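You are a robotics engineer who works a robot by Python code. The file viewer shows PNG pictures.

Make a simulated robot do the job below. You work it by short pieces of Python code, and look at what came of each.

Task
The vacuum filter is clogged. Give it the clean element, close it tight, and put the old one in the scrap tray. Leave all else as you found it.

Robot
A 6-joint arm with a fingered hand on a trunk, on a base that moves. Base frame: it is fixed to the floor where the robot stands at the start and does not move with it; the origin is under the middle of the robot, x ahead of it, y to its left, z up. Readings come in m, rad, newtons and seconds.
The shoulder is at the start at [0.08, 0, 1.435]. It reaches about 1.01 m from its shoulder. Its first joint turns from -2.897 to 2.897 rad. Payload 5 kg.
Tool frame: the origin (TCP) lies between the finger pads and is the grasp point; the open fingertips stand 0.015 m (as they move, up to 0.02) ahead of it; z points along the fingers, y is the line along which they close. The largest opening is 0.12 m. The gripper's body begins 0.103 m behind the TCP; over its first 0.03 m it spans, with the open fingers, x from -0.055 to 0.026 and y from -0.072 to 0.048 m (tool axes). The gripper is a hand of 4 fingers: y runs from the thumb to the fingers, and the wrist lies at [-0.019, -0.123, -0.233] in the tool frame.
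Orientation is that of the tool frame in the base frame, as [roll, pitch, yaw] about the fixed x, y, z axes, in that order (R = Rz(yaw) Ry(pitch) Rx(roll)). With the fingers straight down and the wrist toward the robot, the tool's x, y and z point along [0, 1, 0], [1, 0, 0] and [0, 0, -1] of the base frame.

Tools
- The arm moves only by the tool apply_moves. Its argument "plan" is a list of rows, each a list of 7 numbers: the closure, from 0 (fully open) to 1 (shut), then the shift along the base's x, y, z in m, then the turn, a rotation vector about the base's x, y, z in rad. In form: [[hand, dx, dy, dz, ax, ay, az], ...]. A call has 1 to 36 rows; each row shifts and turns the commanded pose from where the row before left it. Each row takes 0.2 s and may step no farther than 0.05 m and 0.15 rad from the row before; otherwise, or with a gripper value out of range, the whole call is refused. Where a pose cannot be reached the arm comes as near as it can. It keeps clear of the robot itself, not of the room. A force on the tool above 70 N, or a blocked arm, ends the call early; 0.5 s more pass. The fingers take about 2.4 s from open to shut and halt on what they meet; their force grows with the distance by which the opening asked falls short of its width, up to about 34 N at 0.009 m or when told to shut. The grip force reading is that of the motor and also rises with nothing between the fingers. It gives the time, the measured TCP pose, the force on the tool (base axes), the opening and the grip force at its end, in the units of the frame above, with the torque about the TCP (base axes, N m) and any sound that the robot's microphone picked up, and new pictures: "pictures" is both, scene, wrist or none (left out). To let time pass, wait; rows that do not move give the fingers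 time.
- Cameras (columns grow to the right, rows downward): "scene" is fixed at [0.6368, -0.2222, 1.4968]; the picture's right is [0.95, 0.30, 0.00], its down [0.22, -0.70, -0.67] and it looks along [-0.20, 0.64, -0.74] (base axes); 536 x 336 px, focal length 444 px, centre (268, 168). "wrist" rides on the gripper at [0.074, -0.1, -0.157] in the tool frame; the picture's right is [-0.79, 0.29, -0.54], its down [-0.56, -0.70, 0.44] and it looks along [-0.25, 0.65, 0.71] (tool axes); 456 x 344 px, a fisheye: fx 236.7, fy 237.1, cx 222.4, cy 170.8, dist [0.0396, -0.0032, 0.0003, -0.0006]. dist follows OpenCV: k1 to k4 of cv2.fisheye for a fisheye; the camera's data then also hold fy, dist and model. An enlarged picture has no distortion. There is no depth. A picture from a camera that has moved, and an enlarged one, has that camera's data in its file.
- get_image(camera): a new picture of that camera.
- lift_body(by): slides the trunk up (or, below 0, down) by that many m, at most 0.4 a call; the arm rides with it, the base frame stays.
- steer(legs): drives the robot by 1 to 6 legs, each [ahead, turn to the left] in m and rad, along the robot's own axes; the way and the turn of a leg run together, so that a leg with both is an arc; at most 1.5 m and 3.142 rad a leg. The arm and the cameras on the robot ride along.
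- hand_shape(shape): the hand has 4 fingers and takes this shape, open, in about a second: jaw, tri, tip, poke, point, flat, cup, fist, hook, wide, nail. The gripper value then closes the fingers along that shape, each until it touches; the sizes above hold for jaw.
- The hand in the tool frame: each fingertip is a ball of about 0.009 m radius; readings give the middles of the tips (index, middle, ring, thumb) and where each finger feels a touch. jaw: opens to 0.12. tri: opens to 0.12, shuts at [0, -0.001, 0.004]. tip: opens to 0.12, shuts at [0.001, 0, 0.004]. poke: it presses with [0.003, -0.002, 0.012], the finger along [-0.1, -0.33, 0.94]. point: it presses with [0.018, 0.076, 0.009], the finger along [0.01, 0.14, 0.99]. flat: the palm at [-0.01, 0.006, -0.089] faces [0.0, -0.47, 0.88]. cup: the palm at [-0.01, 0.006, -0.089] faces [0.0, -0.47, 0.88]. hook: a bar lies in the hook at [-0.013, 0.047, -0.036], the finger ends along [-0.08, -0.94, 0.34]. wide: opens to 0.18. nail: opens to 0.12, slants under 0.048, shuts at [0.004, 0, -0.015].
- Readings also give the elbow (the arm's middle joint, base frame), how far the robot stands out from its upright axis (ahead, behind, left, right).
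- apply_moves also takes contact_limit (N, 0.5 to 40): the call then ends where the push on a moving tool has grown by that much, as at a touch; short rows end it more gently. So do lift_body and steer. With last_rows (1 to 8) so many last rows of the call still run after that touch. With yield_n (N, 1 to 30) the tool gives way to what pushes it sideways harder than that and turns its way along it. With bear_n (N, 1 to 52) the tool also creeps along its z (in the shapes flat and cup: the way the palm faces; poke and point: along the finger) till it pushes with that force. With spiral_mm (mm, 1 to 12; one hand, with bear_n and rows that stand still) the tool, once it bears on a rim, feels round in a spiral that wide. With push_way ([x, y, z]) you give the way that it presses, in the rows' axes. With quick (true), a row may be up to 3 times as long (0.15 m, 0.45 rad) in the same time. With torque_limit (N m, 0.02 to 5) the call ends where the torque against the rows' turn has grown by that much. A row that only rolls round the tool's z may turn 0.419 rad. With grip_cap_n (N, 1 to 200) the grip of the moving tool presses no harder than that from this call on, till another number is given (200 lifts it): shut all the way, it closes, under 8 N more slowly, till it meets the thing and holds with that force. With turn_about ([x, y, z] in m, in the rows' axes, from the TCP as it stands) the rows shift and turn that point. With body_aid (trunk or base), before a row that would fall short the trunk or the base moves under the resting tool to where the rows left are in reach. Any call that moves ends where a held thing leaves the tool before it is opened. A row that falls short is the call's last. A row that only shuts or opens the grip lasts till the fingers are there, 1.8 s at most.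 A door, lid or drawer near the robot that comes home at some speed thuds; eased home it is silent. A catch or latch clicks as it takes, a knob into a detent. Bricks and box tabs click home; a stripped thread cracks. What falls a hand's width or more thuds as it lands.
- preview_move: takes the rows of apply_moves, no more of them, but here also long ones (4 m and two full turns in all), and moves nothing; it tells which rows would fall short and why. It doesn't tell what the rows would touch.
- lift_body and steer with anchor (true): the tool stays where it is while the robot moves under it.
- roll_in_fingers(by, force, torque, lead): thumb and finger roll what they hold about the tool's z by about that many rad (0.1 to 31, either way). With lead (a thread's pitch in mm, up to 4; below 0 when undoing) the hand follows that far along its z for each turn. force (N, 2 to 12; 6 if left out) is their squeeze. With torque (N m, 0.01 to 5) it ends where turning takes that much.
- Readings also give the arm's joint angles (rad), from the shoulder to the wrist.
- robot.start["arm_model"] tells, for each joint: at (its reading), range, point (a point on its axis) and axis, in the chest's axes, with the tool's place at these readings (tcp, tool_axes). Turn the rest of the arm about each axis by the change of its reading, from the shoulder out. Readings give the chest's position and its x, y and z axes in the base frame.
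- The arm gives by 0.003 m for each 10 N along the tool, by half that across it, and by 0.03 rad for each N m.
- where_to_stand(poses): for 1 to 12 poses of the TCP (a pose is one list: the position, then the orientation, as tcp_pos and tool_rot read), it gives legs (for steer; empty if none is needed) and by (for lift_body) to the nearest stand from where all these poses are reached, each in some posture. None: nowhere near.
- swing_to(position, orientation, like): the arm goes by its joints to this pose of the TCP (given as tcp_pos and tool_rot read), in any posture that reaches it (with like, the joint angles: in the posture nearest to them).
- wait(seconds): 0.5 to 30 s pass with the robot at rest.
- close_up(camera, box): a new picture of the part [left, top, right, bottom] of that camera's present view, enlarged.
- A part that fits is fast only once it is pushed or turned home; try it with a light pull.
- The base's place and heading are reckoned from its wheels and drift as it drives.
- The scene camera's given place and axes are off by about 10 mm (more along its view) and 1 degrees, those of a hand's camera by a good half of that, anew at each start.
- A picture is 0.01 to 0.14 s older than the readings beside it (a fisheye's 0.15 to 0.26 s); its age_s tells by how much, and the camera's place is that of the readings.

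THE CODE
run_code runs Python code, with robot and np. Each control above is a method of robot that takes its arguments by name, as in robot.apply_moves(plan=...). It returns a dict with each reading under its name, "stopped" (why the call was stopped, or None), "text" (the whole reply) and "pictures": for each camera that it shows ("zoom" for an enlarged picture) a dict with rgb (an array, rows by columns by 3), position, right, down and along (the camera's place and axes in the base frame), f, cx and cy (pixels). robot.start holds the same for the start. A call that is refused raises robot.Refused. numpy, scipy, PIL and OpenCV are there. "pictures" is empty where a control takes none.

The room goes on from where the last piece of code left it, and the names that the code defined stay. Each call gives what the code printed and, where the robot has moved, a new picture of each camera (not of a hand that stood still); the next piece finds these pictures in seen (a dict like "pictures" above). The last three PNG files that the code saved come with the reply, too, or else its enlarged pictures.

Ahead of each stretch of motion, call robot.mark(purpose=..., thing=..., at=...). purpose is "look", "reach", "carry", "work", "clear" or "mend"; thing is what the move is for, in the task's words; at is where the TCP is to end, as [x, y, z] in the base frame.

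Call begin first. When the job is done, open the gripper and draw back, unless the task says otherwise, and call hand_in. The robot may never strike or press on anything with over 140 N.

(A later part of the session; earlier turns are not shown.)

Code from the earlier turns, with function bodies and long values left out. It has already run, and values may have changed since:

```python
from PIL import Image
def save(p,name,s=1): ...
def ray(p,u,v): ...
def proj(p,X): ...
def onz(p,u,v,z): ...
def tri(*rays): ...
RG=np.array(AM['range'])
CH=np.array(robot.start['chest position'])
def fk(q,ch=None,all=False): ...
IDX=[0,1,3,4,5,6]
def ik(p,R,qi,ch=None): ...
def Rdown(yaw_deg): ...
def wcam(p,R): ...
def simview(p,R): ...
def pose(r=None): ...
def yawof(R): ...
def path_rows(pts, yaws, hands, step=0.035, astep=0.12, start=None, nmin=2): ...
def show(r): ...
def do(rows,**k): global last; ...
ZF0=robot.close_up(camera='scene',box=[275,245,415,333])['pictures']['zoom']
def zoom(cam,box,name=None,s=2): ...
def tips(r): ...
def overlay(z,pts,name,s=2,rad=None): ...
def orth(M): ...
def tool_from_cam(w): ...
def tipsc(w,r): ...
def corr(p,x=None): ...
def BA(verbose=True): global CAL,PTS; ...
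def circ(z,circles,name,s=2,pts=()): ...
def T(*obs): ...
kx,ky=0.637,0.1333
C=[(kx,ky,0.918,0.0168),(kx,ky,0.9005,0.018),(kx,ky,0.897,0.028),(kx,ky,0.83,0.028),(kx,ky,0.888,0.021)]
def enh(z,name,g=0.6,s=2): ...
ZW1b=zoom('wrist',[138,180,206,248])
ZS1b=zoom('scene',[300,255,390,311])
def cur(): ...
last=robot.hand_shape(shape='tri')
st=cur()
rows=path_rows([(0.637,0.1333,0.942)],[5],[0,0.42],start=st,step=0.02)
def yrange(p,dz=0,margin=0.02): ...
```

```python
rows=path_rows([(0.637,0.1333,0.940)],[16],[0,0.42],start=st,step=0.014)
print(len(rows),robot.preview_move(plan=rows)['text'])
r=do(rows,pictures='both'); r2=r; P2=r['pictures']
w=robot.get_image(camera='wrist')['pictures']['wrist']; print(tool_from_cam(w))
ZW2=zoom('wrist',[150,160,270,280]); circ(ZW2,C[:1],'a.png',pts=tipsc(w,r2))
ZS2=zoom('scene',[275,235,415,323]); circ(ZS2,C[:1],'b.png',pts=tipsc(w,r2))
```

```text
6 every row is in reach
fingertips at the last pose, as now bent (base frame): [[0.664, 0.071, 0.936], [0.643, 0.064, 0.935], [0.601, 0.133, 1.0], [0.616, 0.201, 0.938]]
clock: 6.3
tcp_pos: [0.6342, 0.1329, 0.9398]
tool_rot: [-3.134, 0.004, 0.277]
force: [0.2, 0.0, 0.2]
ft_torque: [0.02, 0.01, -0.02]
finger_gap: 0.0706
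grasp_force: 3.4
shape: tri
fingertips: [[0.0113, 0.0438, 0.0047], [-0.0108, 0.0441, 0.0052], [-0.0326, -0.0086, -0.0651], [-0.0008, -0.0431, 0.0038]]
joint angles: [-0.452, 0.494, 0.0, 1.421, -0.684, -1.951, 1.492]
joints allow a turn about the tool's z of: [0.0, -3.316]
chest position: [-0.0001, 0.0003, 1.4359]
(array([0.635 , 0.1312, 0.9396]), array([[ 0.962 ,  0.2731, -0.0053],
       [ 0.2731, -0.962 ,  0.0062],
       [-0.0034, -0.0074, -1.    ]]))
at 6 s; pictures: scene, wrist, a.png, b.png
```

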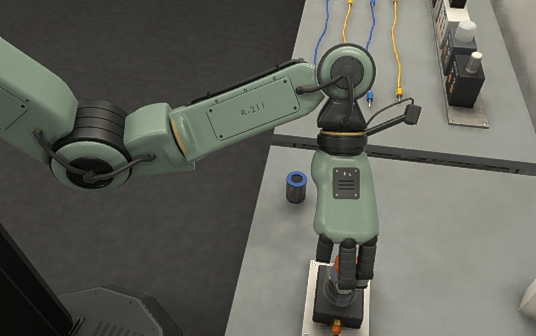

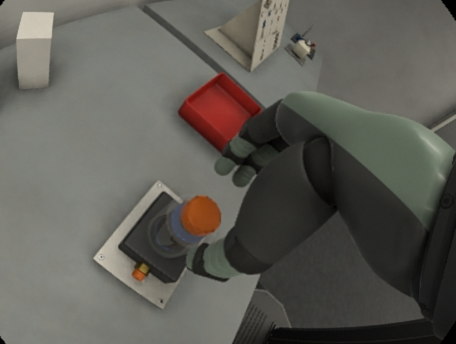

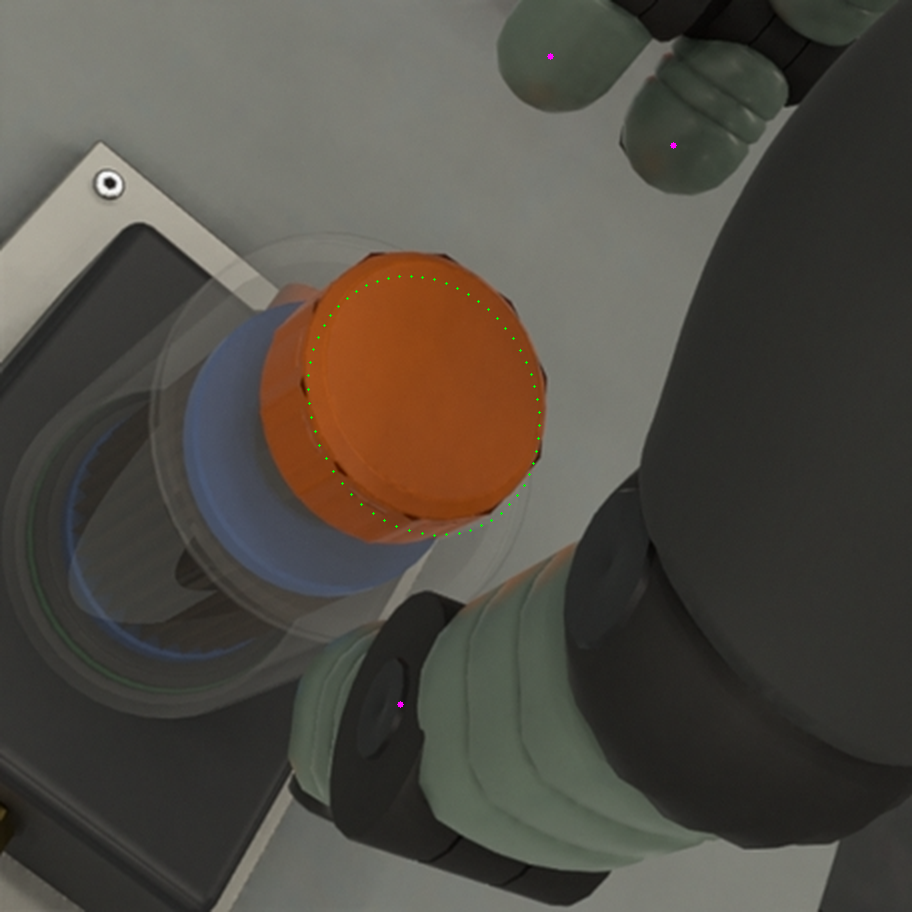

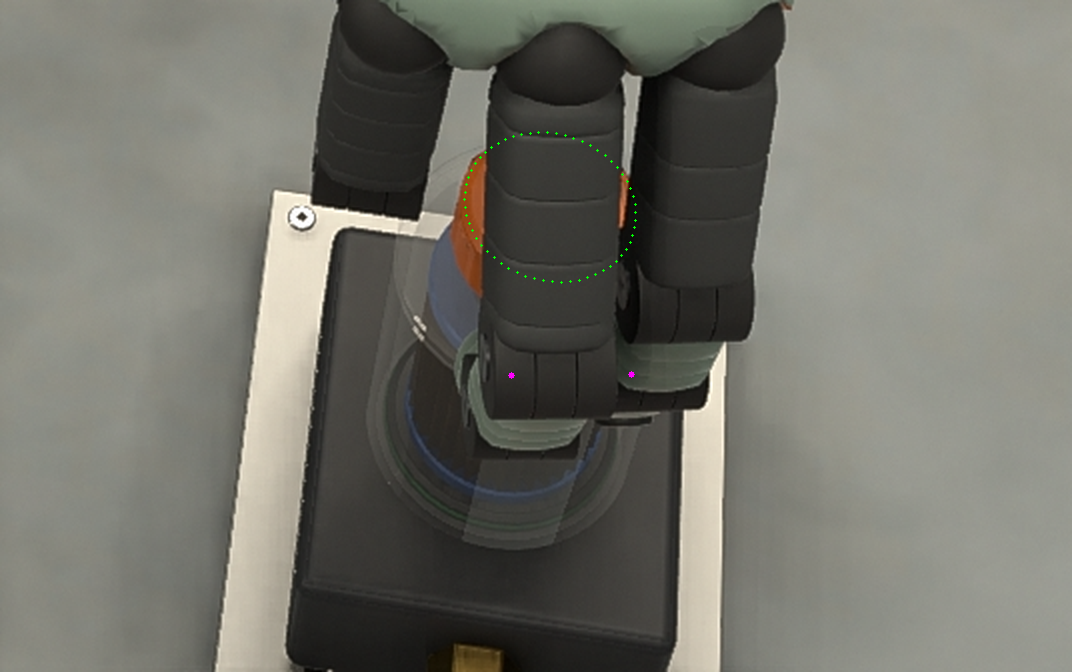

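```python
print(fk(np.array(r2['joint angles']),r2['chest position']))
ZW2b=zoom('wrist',[85,175,215,315]); circ(ZW2b,C[:1],'a.png',pts=[PTS[k] for k in ('sTL','sTR','sBL')]+[PTS['sTR']+PTS['sBL']-PTS['sTL']])
ZT2=zoom('wrist',[170,65,280,175],'b.png')
for z in (0.914,0.916,0.918,0.92): print(onz(corr(ZW2),429/2,382/2,z), onz(corr(ZW1b),671/2,281/2,z),onz(corr(ZF0),549.5/2,129.5/2,z))
```

```text
(array([0.6347, 0.1332, 0.9402]), array([[ 0.9615,  0.2747, -0.0061],
       [ 0.2748, -0.9615,  0.0055],
       [-0.0043, -0.007 , -1.    ]]))
[0.6377 0.1287 0.914 ] [0.6375 0.1296 0.914 ] [0.637  0.1357 0.914 ]
[0.6381 0.13   0.916 ] [0.6374 0.1309 0.916 ] [0.637  0.1345 0.916 ]
[0.6385 0.1313 0.918 ] [0.6373 0.1322 0.918 ] [0.637  0.1332 0.918 ]
[0.6389 0.1326 0.92  ] [0.6371 0.1334 0.92  ] [0.637 0.132 0.92 ]
at 6 s; pictures: a.png, b.png
```

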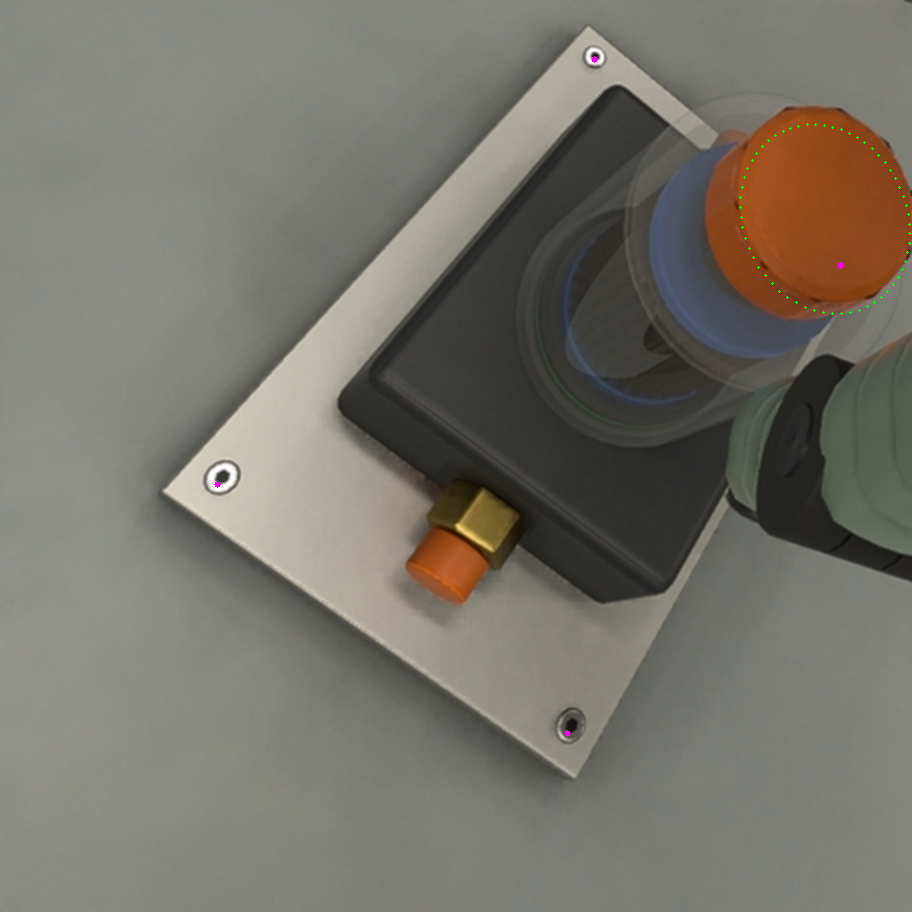

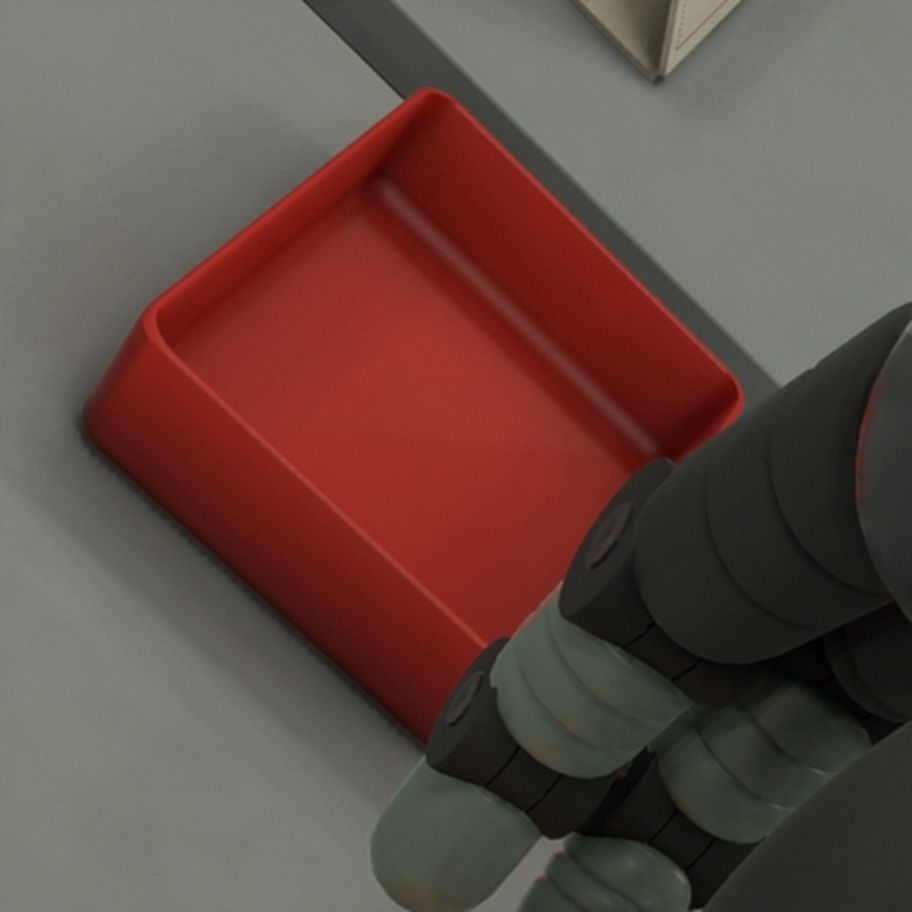

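```python
def est(r=None):
    r=r or last
    a,Ra=pose(r); b,Rb=fk(np.array(r['joint angles']),r['chest position'])
    w=robot.get_image(camera='wrist')['pictures']['wrist']; c,Rc=tool_from_cam(w)
    R=orth(Ra+Rb+Rc); return (a+2*b+c)/4,R
def state(r=None):
    p,R=est(r); print('est',p,'yaw',round(yawof(R),1),'z axis',R[:,2]); return p,R
d=np.array([0.0032,0.0013,-0.025])
rows=[[0.45]+list(d*np.array(f))+[0,0,0] for f in ([0.6,0.6,0.35],[0.4,0.4,0.4],[0,0,0.25])]+[[1,0,0,0,0,0,0],[1,0,0,0,0,0,0],[1,0,0,0,0,0,0],[1,0,0,0,0,0,0]]
r=do(rows); r3=r; p,R=state()
ZW3=zoom('wrist',[140,160,270,290],'a.png')
```

```text
clock: 9.8
tcp_pos: [0.6386, 0.1346, 0.9137]
tool_rot: [-3.137, 0.006, 0.279]
force: [-0.4, -1.4, -0.4]
mean force: [0.13, -0.98, -0.09]
ft_torque: [-0.02, 0.0, 0.02]
finger_gap: 0.0253
grasp_force: 24.0
shape: tri
fingertips: [[0.0116, 0.022, 0.0053], [-0.0116, 0.022, 0.003], [-0.034, -0.0072, -0.0739], [0.0005, -0.0234, 0.0033]]
touch: [[0.0082, 0.0165, 0.0046], [-0.0086, 0.0166, 0.0038], -, [0.0, -0.0175, 0.0032]]
joint angles: [-0.452, 0.49, 0.0, 1.351, -0.668, -1.894, 1.541]
joints allow a turn about the tool's z of: [0.175, -4.189]
chest position: [-0.0, 0.0001, 1.4359]
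est [0.638  0.134  0.9145] yaw 16.0 z axis [-0.0058  0.0033 -1.    ]
at 10 s; pictures: scene, wrist, a.png
```

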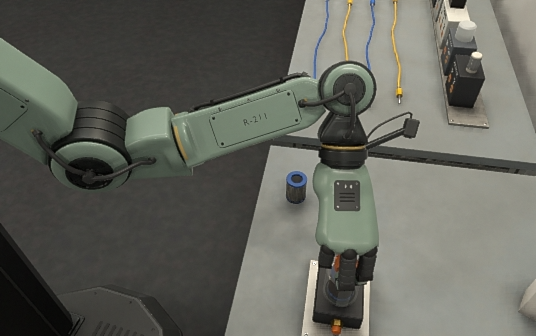

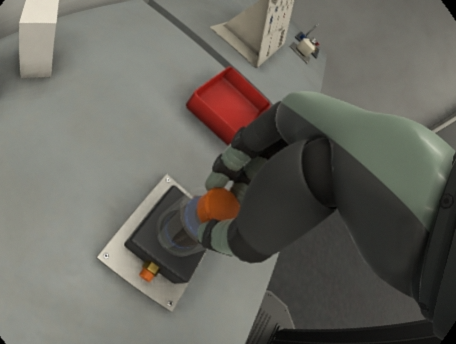

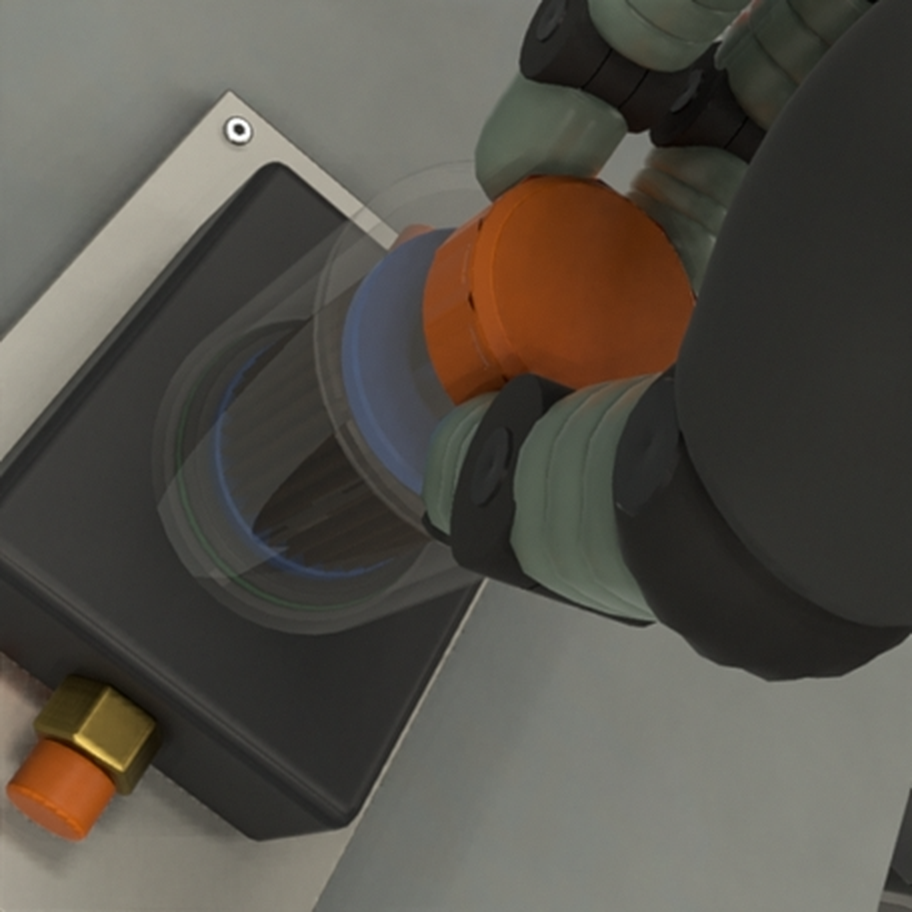

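```python
K0=p+R@np.array([0,0.0006,0]); print('axis',K0)
robot.mark(purpose='work',thing='filter bowl',at=[0.638,0.134,0.915])
rows=[[1,0,0,0,0,0,a] for a in (0.04,0.06,0.08,0.08)]
r=do(rows,torque_limit=1.5); p,R=state()
ZW4=zoom('wrist',[140,160,270,290],'a.png')
```

```text
axis [0.6381 0.1334 0.9144]
clock: 11.1
tcp_pos: [0.6382, 0.1344, 0.9139]
tool_rot: [3.139, 0.004, 0.538]
force: [-1.0, -1.9, -0.2]
ft_torque: [-0.01, 0.0, 0.01]
finger_gap: 0.025
grasp_force: 25.6
shape: tri
fingertips: [[0.0106, 0.0219, 0.0047], [-0.0118, 0.022, 0.0038], [-0.0334, -0.0058, -0.0772], [0.001, -0.0242, 0.0025]]
touch: [[0.0081, 0.0168, 0.0051], [-0.0091, 0.0167, 0.0039], -, [0.0025, -0.0165, 0.0035]]
joint angles: [-0.449, 0.407, 0.0, 1.485, -0.658, -1.775, 1.304]
joints allow a turn about the tool's z of: [0.524, -3.84]
chest position: [-0.0003, 0.0001, 1.4359]
est [0.6378 0.1339 0.9149] yaw 30.8 z axis [-0.0014 -0.002  -1.    ]
at 11 s; pictures: scene, wrist, a.png
```

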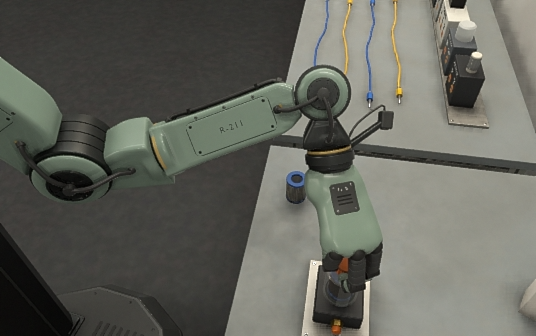

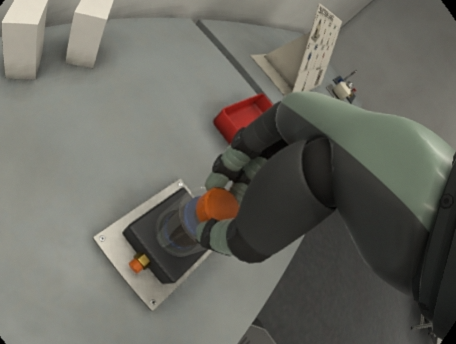

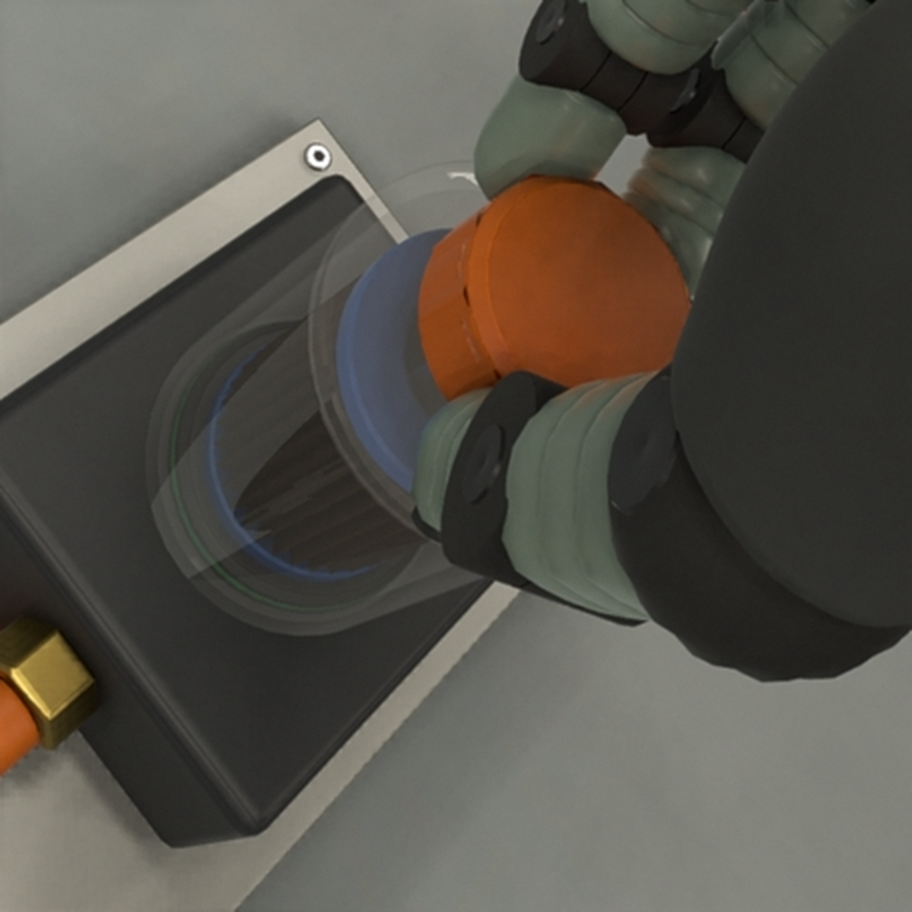

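```python
def roll_rows(total,hand,amax=0.2):
    n=int(np.ceil(abs(total)/amax*1.12))
    while True:
        w=np.ones(n); 
        if n>3: w[0]=w[-1]=0.5
        a=w/w.sum()*total
        if abs(a).max()<=amax: break
        n+=1
    return [[hand,0,0,0,0,0,float(x)] for x in a]
rows=roll_rows(np.radians(215-30.8),1,0.22)
ab=list(R@np.array([0,0.0006,0]))
try:
    r=do(rows,turn_about=ab,bear_n=3,push_way=[0,0,1],torque_limit=1.0)
except robot.Refused as e:
    print('refused',e)
p,R=state()
ZW5=zoom('wrist',[140,160,270,290],'a.png'); ZS5=zoom('scene',[275,235,415,323],'b.png')
```

```text
clock: 14.8
tcp_pos: [0.6382, 0.1334, 0.9162]
tool_rot: [-3.137, 0.01, -2.533]
force: [-0.3, -2.1, -3.8]
ft_torque: [-0.02, 0.0, 0.01]
finger_gap: 0.0237
grasp_force: 33.7
shape: tri
fingertips: [[0.0114, 0.0209, 0.0051], [-0.0104, 0.0215, 0.0034], [-0.0334, -0.0058, -0.0772], [0.001, -0.0242, 0.0025]]
touch: [[0.0077, 0.0148, 0.0049], [-0.0093, 0.0163, 0.0047], -, [0.0014, -0.0177, 0.0018]]
joint angles: [-0.066, 0.733, 0.0, 0.925, 0.59, -1.951, -1.976]
joints allow a turn about the tool's z of: [3.665, -0.873]
chest position: [0.0007, -0.0008, 1.435]
est [0.6385 0.1322 0.9161] yaw -145.1 z axis [ 0.0099  0.0029 -0.9999]
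at 15 s; pictures: scene, wrist, a.png, b.png
```

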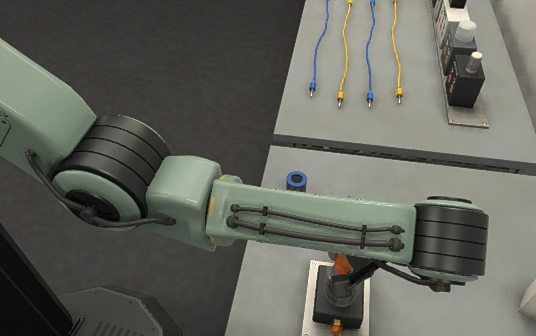

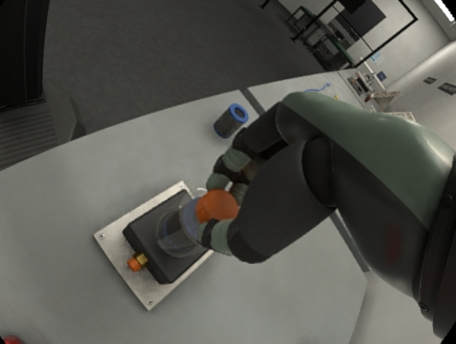

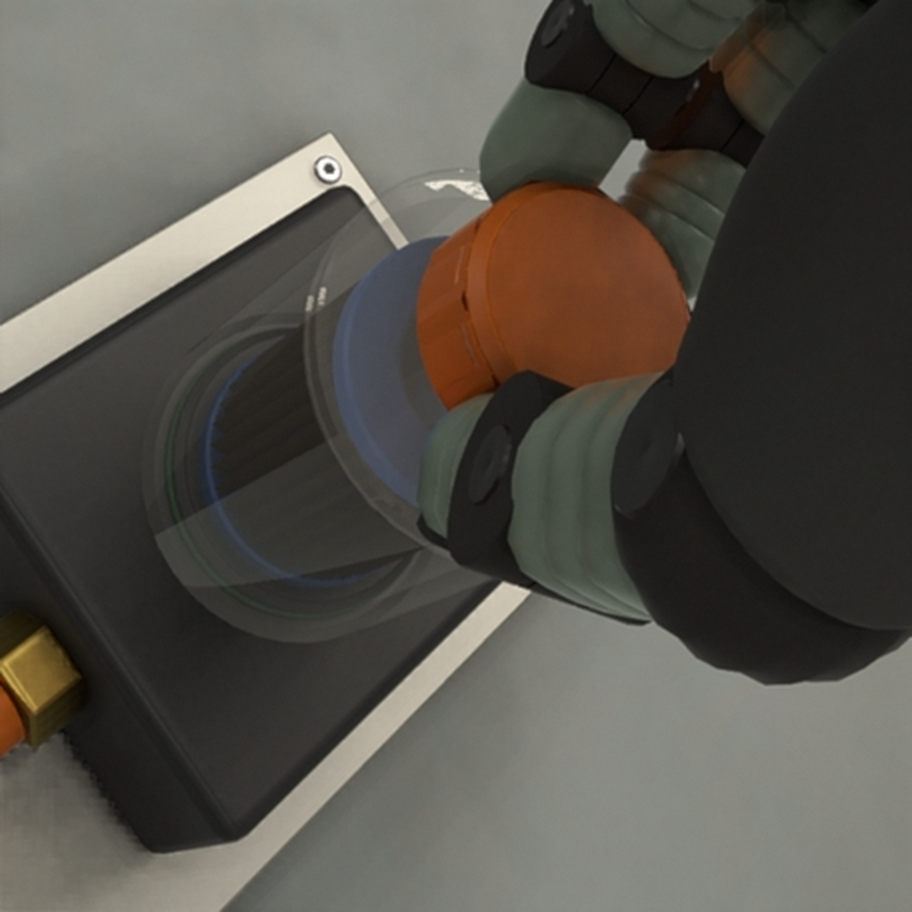

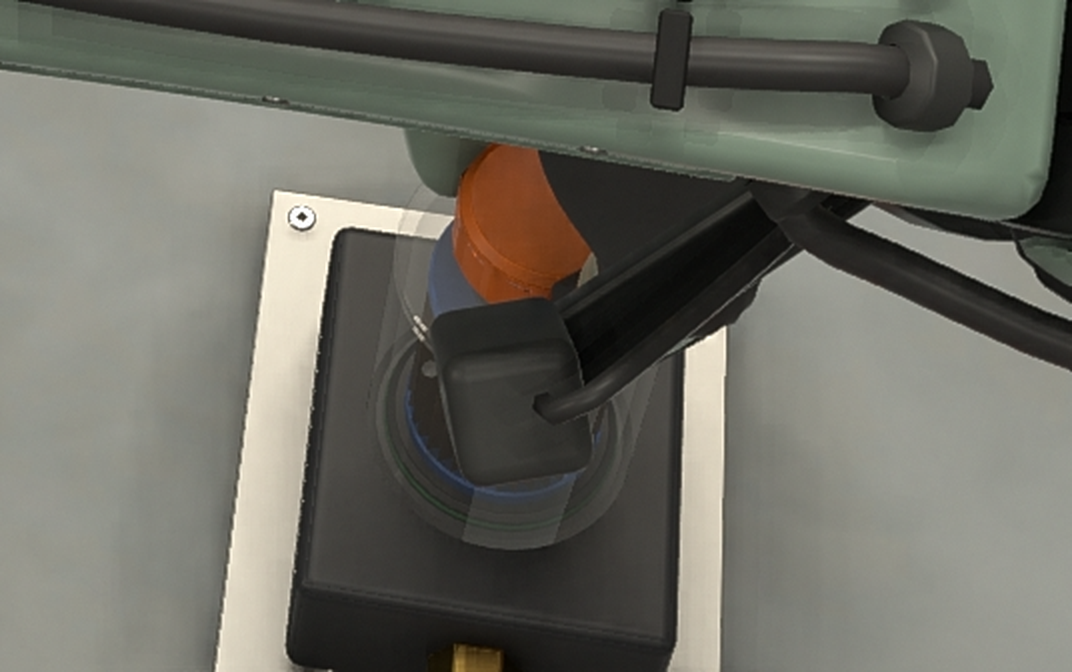

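```python
def crop(z,box,s=5,g=0.55):
    a=z['rgb'][box[1]:box[3],box[0]:box[2]]; a=(255*(a/255.)**g).astype(np.uint8)
    return np.array(Image.fromarray(a).resize((a.shape[1]*s,a.shape[0]*s),Image.BICUBIC))
b=[170,70,330,290]
ZF0s=dict(ZF0); ZF0s['rgb']=np.roll(ZF0['rgb'],38,axis=0)
Image.fromarray(np.hstack([crop(ZF0s,b,4),crop(ZS2,b,4),crop(ZS5,b,4)])).save('a.png')
b=[60,60,260,330]
Image.fromarray(np.hstack([crop(ZW3,b,3),crop(ZW4,b,3),crop(ZW5,b,3)])).save('b.png')
```

```text
at 15 s; pictures: a.png, b.png
```

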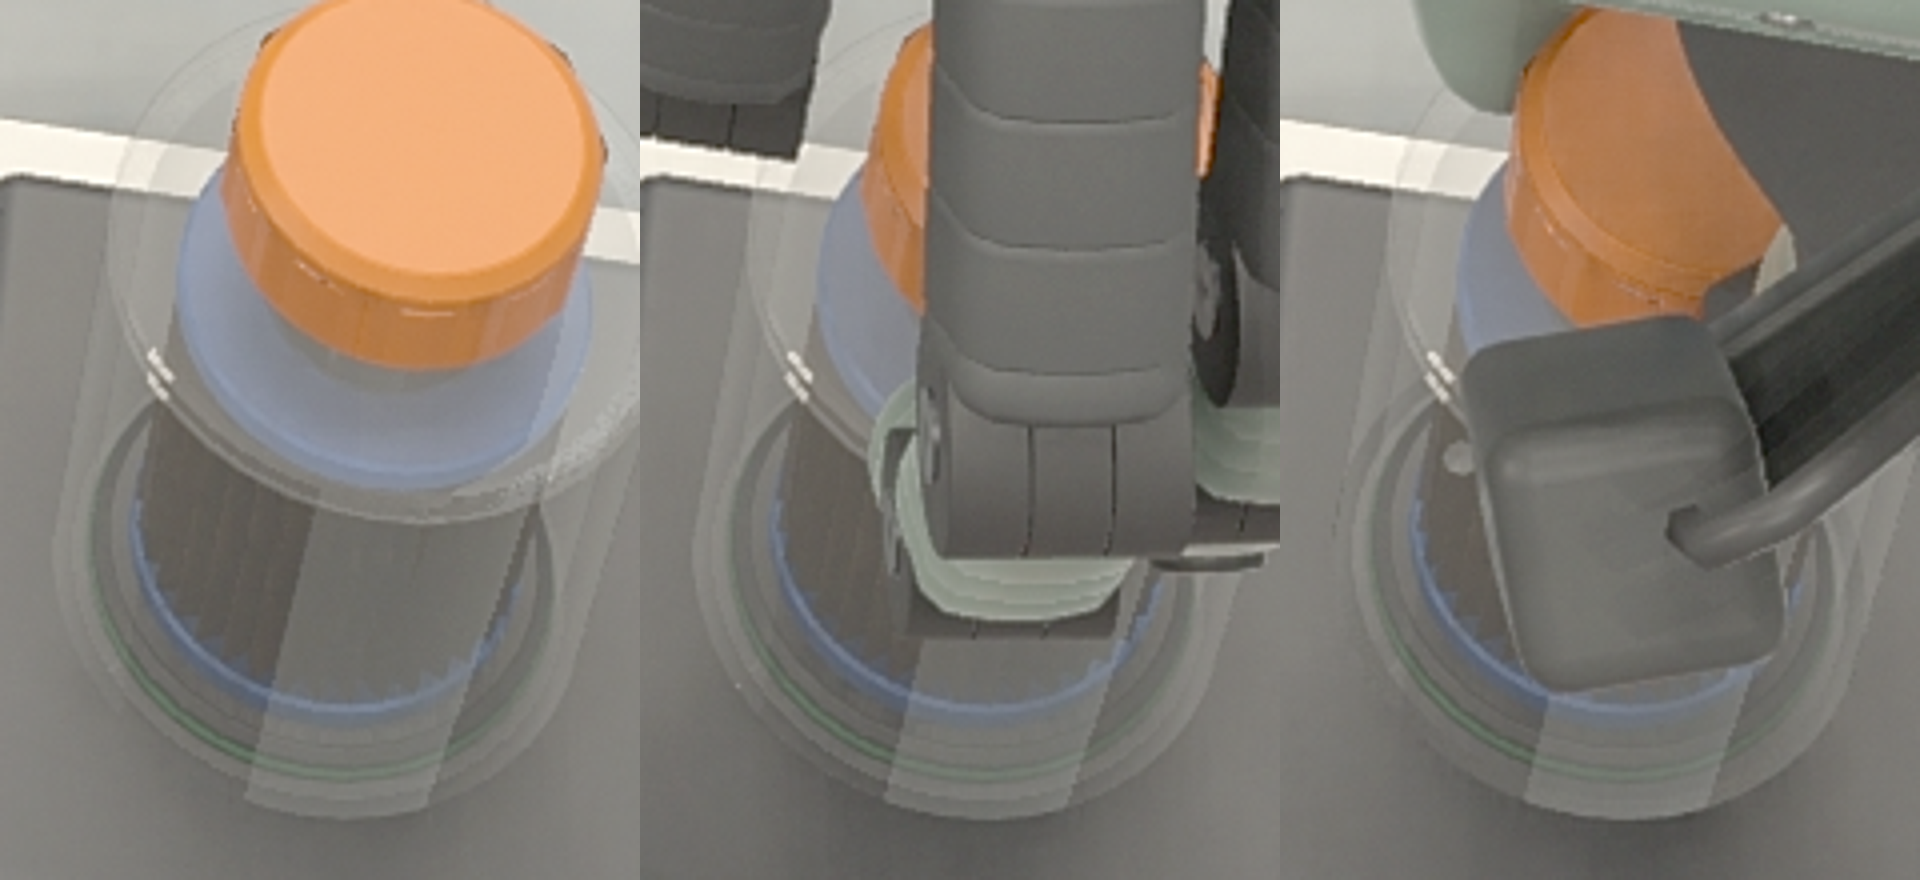

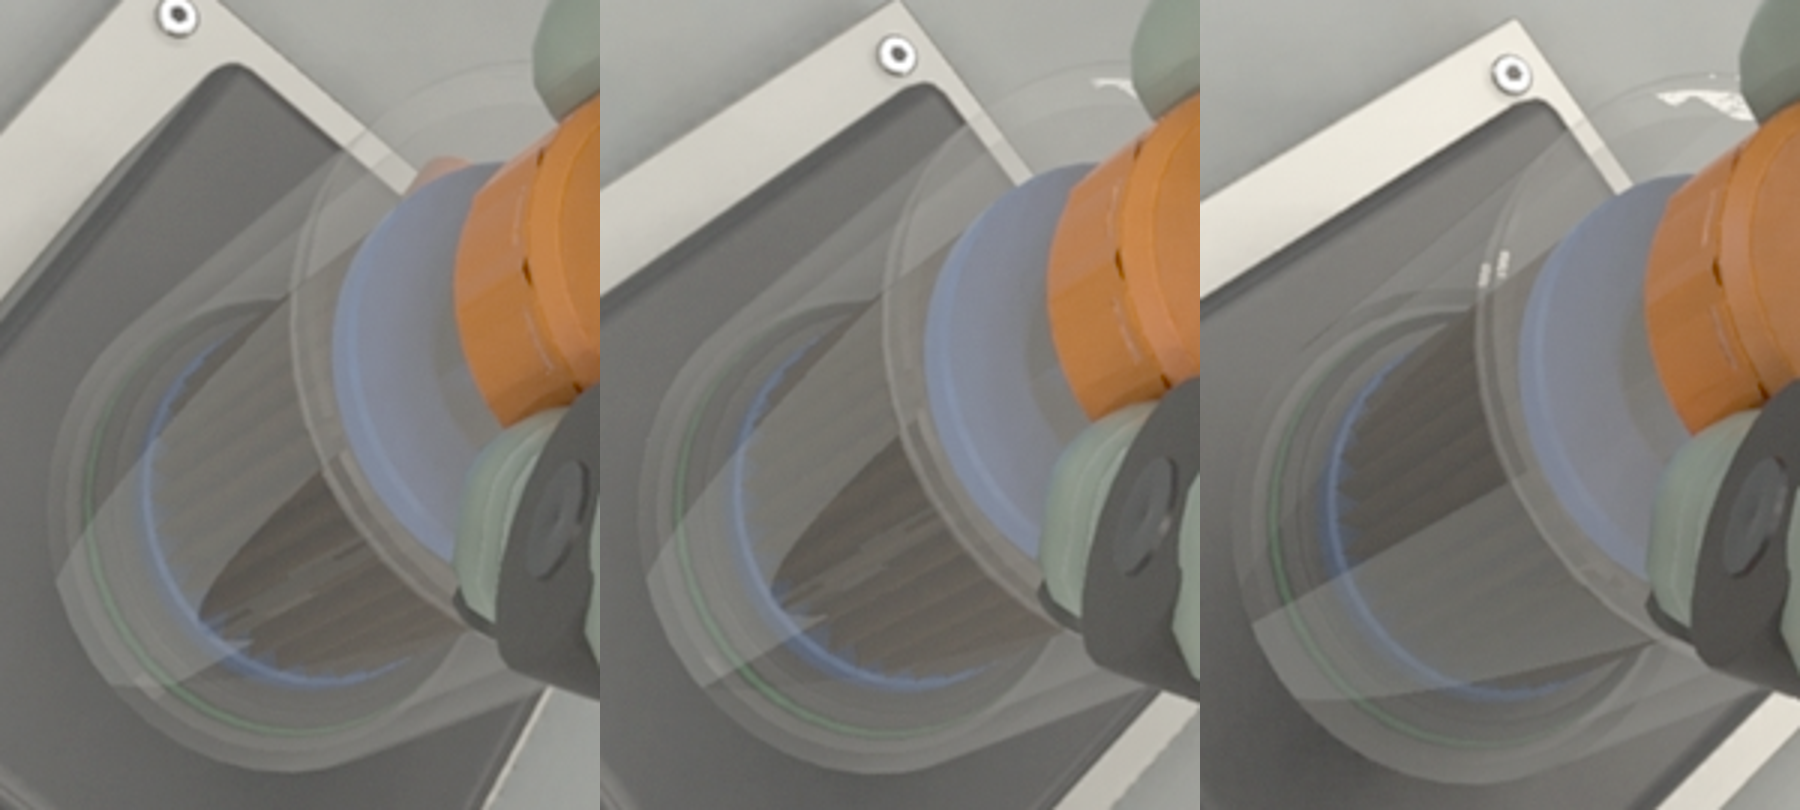

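```python
K0=np.array([0.6382,0.1332,0.9144]); TURNED=np.radians(215-16)
def yaw360(R):
    y=yawof(R); return y+360 if y<-60 else y
def tilt_fix(R):
    # rotation vector that brings tool z straight down
    z=R[:,2]; return np.cross(z,[0,0,-1.])
def regrip(yaw_to,z,opening=0.58,close=True):
    p,R=est()
    rows=[[opening,0,0,0,0,0,0]]+roll_rows(np.radians(yaw_to-yaw360(R)),opening,0.36)
    r=robot.apply_moves(plan=rows); globals()['last']=r
    p,R=est(); tgt=np.r_[K0[:2],z]-R@np.array([0,0.0006,0]); d=tgt-p
    print('back',r['stopped'],p,round(yaw360(R),1),R[:,2],'F',r['force'],'corr',d)
    if np.linalg.norm(d)<0.0007: d=d*0
    assert np.linalg.norm(d)<0.006 and r['stopped'] is None
    tf=tilt_fix(R)*0
    rows=[[0.68]+list(d)+list(tf),[1,0,0,0,0,0,0],[1,0,0,0,0,0,0]]
    r=robot.apply_moves(plan=rows); globals()['last']=r
    print('grip',r['stopped'],r['force'],r['finger_gap'],r['grasp_force'],r.get('touch'))
    return est()
robot.mark(purpose='work',thing='filter knob nut',at=[0.638,0.133,0.917])
p,R=regrip(13,0.9157)
ZW6=zoom('wrist',[140,160,270,290],'a.png')
```

```text
back None [0.6389 0.1326 0.9176] 12.8 [-0.      0.0067 -1.    ] F [0.5, 0.2, 0.2] corr [-0.0008  0.0012 -0.0019]
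grip None [0.8, -1.1, 0.4] 0.0259 33.2 [[0.0091, 0.0181, 0.0047], [-0.0093, 0.0166, 0.004], None, [-0.0001, -0.0172, 0.003]]
at 22 s; pictures: scene, wrist, a.png
```

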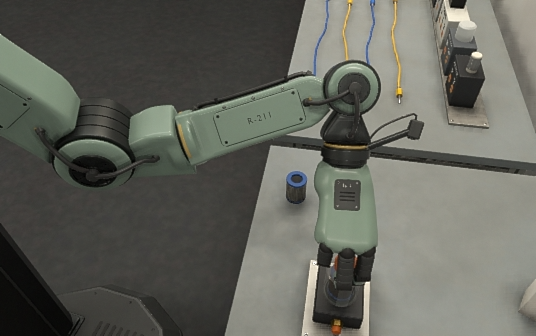

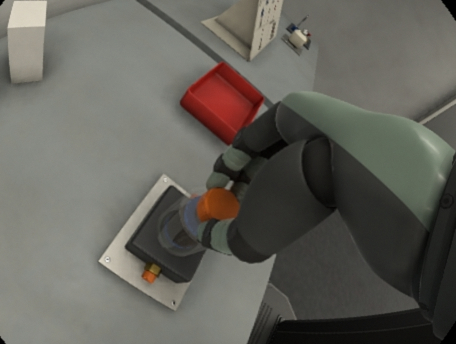

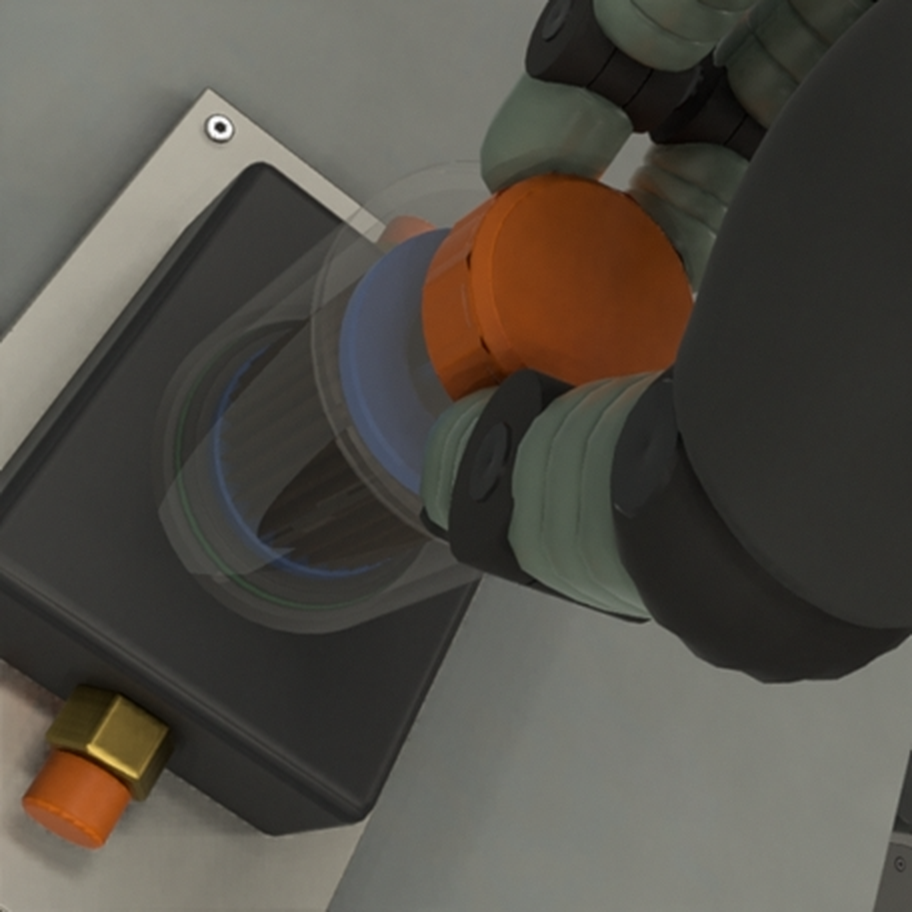

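```python
def undo(to=215):
    global TURNED
    p,R=est(); a=np.radians(to-yaw360(R)); z0=p[2]
    r=do(roll_rows(a,1,0.22),turn_about=list(R@np.array([0,0.0006,0])),bear_n=3,push_way=[0,0,1],torque_limit=1.0)
    p2,R2=state(); TURNED+=np.radians(yaw360(R2)-yaw360(R)); print('rise',p2[2]-z0,'turned deg',np.degrees(TURNED))
    return p2,R2
p,R=undo()
ZW7=zoom('wrist',[140,160,270,290],'a.png'); ZS7=zoom('scene',[275,235,415,323],'b.png')
```

```text
clock: 25.7
tcp_pos: [0.6379, 0.1324, 0.9167]
tool_rot: [-3.138, 0.01, -2.533]
force: [0.0, -2.9, -0.8]
ft_torque: [0.0, -0.02, -0.01]
finger_gap: 0.0242
grasp_force: 34.1
shape: tri
fingertips: [[0.0114, 0.0209, 0.0047], [-0.0135, 0.0212, 0.0035], [-0.0337, -0.0048, -0.0785], [-0.0005, -0.0228, 0.0028]]
touch: [[0.0087, 0.0152, 0.004], [-0.009, 0.0163, 0.0038], -, [-0.0007, -0.0158, 0.0034]]
joint angles: [-0.066, 0.735, 0.0, 0.922, 0.59, -1.951, -1.976]
joints allow a turn about the tool's z of: [3.665, -0.873]
chest position: [0.0006, -0.0006, 1.4352]
est [0.6387 0.1323 0.9169] yaw -145.1 z axis [ 0.0097  0.003  -0.9999]
rise 0.0023554619738405114 turned deg 400.9298613696312
at 26 s; pictures: scene, wrist, a.png, b.png
```

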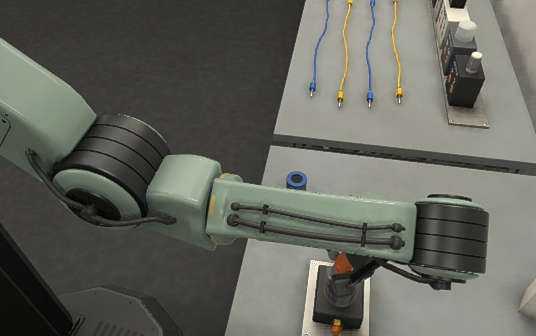

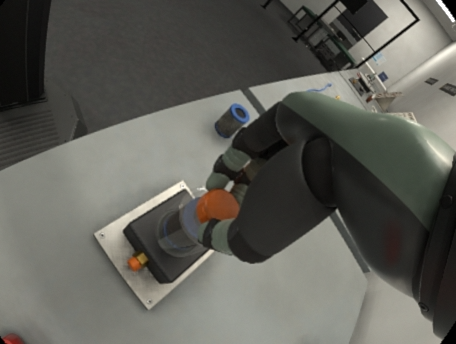

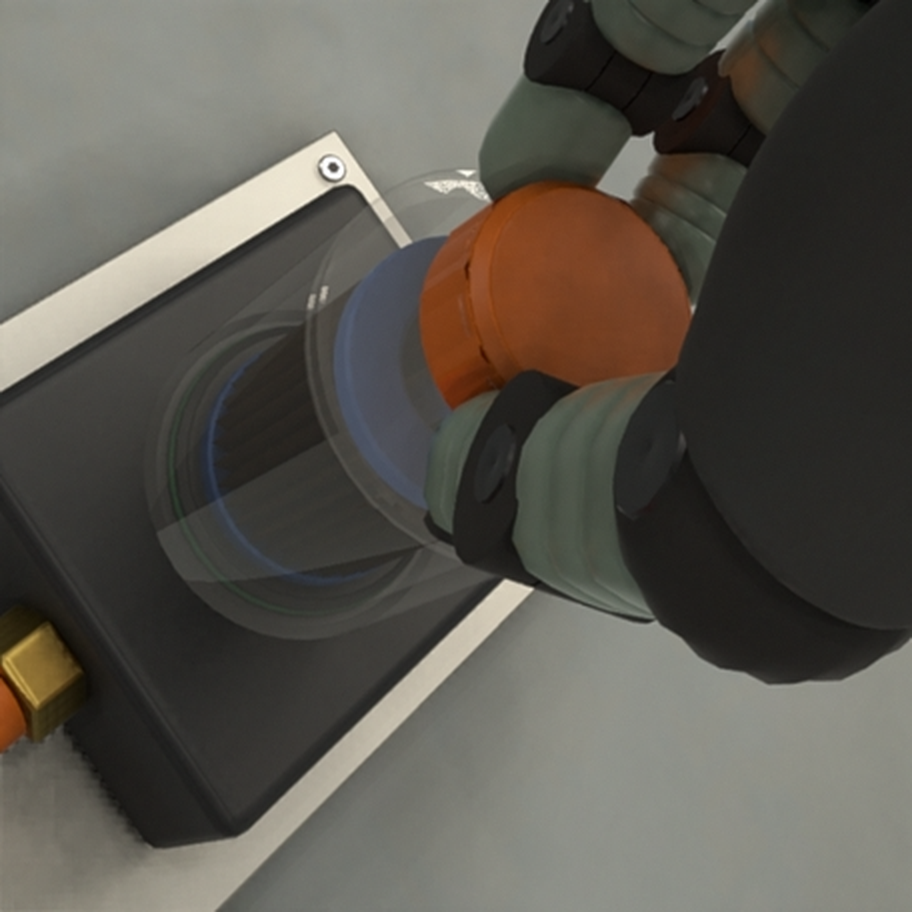

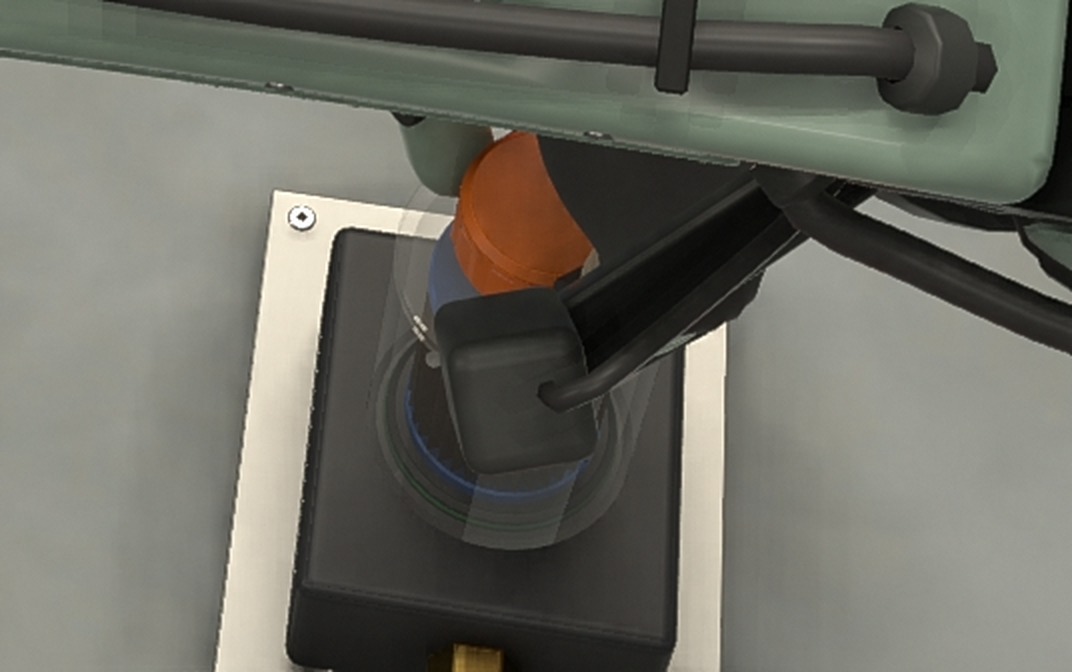

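```python
r=do([[1,0,0,0.0012,0,0,0],[1,0,0,0,0,0,0],[1,0,0,0,0,0,0]]); p,R=state()
```

```text
clock: 26.3
tcp_pos: [0.6375, 0.1322, 0.9171]
tool_rot: [-3.141, 0.006, -2.527]
force: [0.9, -3.8, -5.8]
mean force: [0.8, -3.77, -5.9]
ft_torque: [-0.01, 0.05, -0.01]
finger_gap: 0.0237
grasp_force: 34.1
shape: tri
fingertips: [[0.0116, 0.0211, 0.0048], [-0.0135, 0.0212, 0.0035], [-0.0337, -0.0048, -0.0785], [-0.0007, -0.0229, 0.0023]]
touch: [[0.0089, 0.0159, 0.0049], [-0.0087, 0.0159, 0.0031], -, [-0.0013, -0.0164, 0.0036]]
joint angles: [-0.066, 0.738, 0.0, 0.918, 0.592, -1.955, -1.977]
joints allow a turn about the tool's z of: [3.665, -0.873]
chest position: [0.0009, -0.0009, 1.4352]
est [0.638  0.1319 0.9173] yaw -144.8 z axis [ 0.0055  0.0041 -1.    ]
at 26 s; pictures: scene, wrist
```

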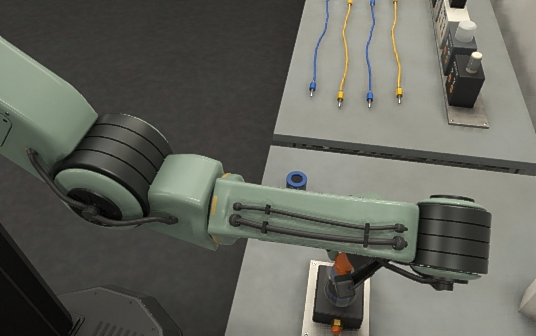

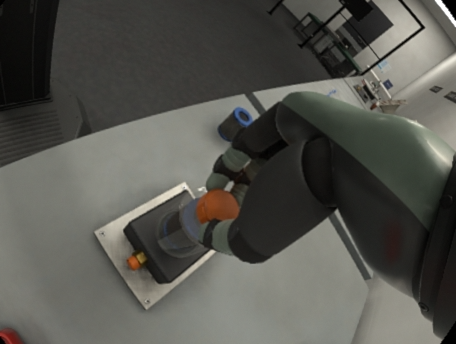

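```python
p,R=regrip(13,0.9168)
p,R=undo()
ZW8=zoom('wrist',[140,160,270,290],'a.png'); ZS8=zoom('scene',[275,235,415,323],'b.png')
```

```text
back None [0.6379 0.133  0.9183] 12.6 [-0.0024  0.0055 -1.    ] F [0.1, -0.1, 0.3] corr [ 0.0002  0.0008 -0.0015]
grip None [-0.5, -0.9, 0.0] 0.0253 23.2 [[0.008, 0.0157, 0.0053], [-0.0088, 0.0161, 0.005], None, [0.0015, -0.017, 0.0031]]
clock: 37.1
tcp_pos: [0.6391, 0.1339, 0.9188]
tool_rot: [3.138, 0.008, -2.536]
force: [0.3, 1.0, -3.9]
ft_torque: [0.02, 0.01, -0.03]
finger_gap: 0.0222
grasp_force: 33.9
shape: tri
fingertips: [[0.0119, 0.0209, 0.0053], [-0.0117, 0.0207, 0.0044], [-0.0328, -0.0049, -0.0786], [0.001, -0.0232, 0.0031]]
touch: [[0.0082, 0.0151, 0.0042], [-0.0089, 0.0163, 0.0047], -, [0.001, -0.0166, 0.0032]]
joint angles: [-0.065, 0.74, 0.0, 0.918, 0.597, -1.957, -1.97]
joints allow a turn about the tool's z of: [3.665, -1.047]
chest position: [0.0007, 0.0006, 1.4344]
est [0.6389 0.1331 0.9188] yaw -145.2 z axis [ 0.0026  0.0068 -1.    ]
rise 0.0018544176464845297 turned deg 602.9158479138327
at 37 s; pictures: scene, wrist, a.png, b.png
```

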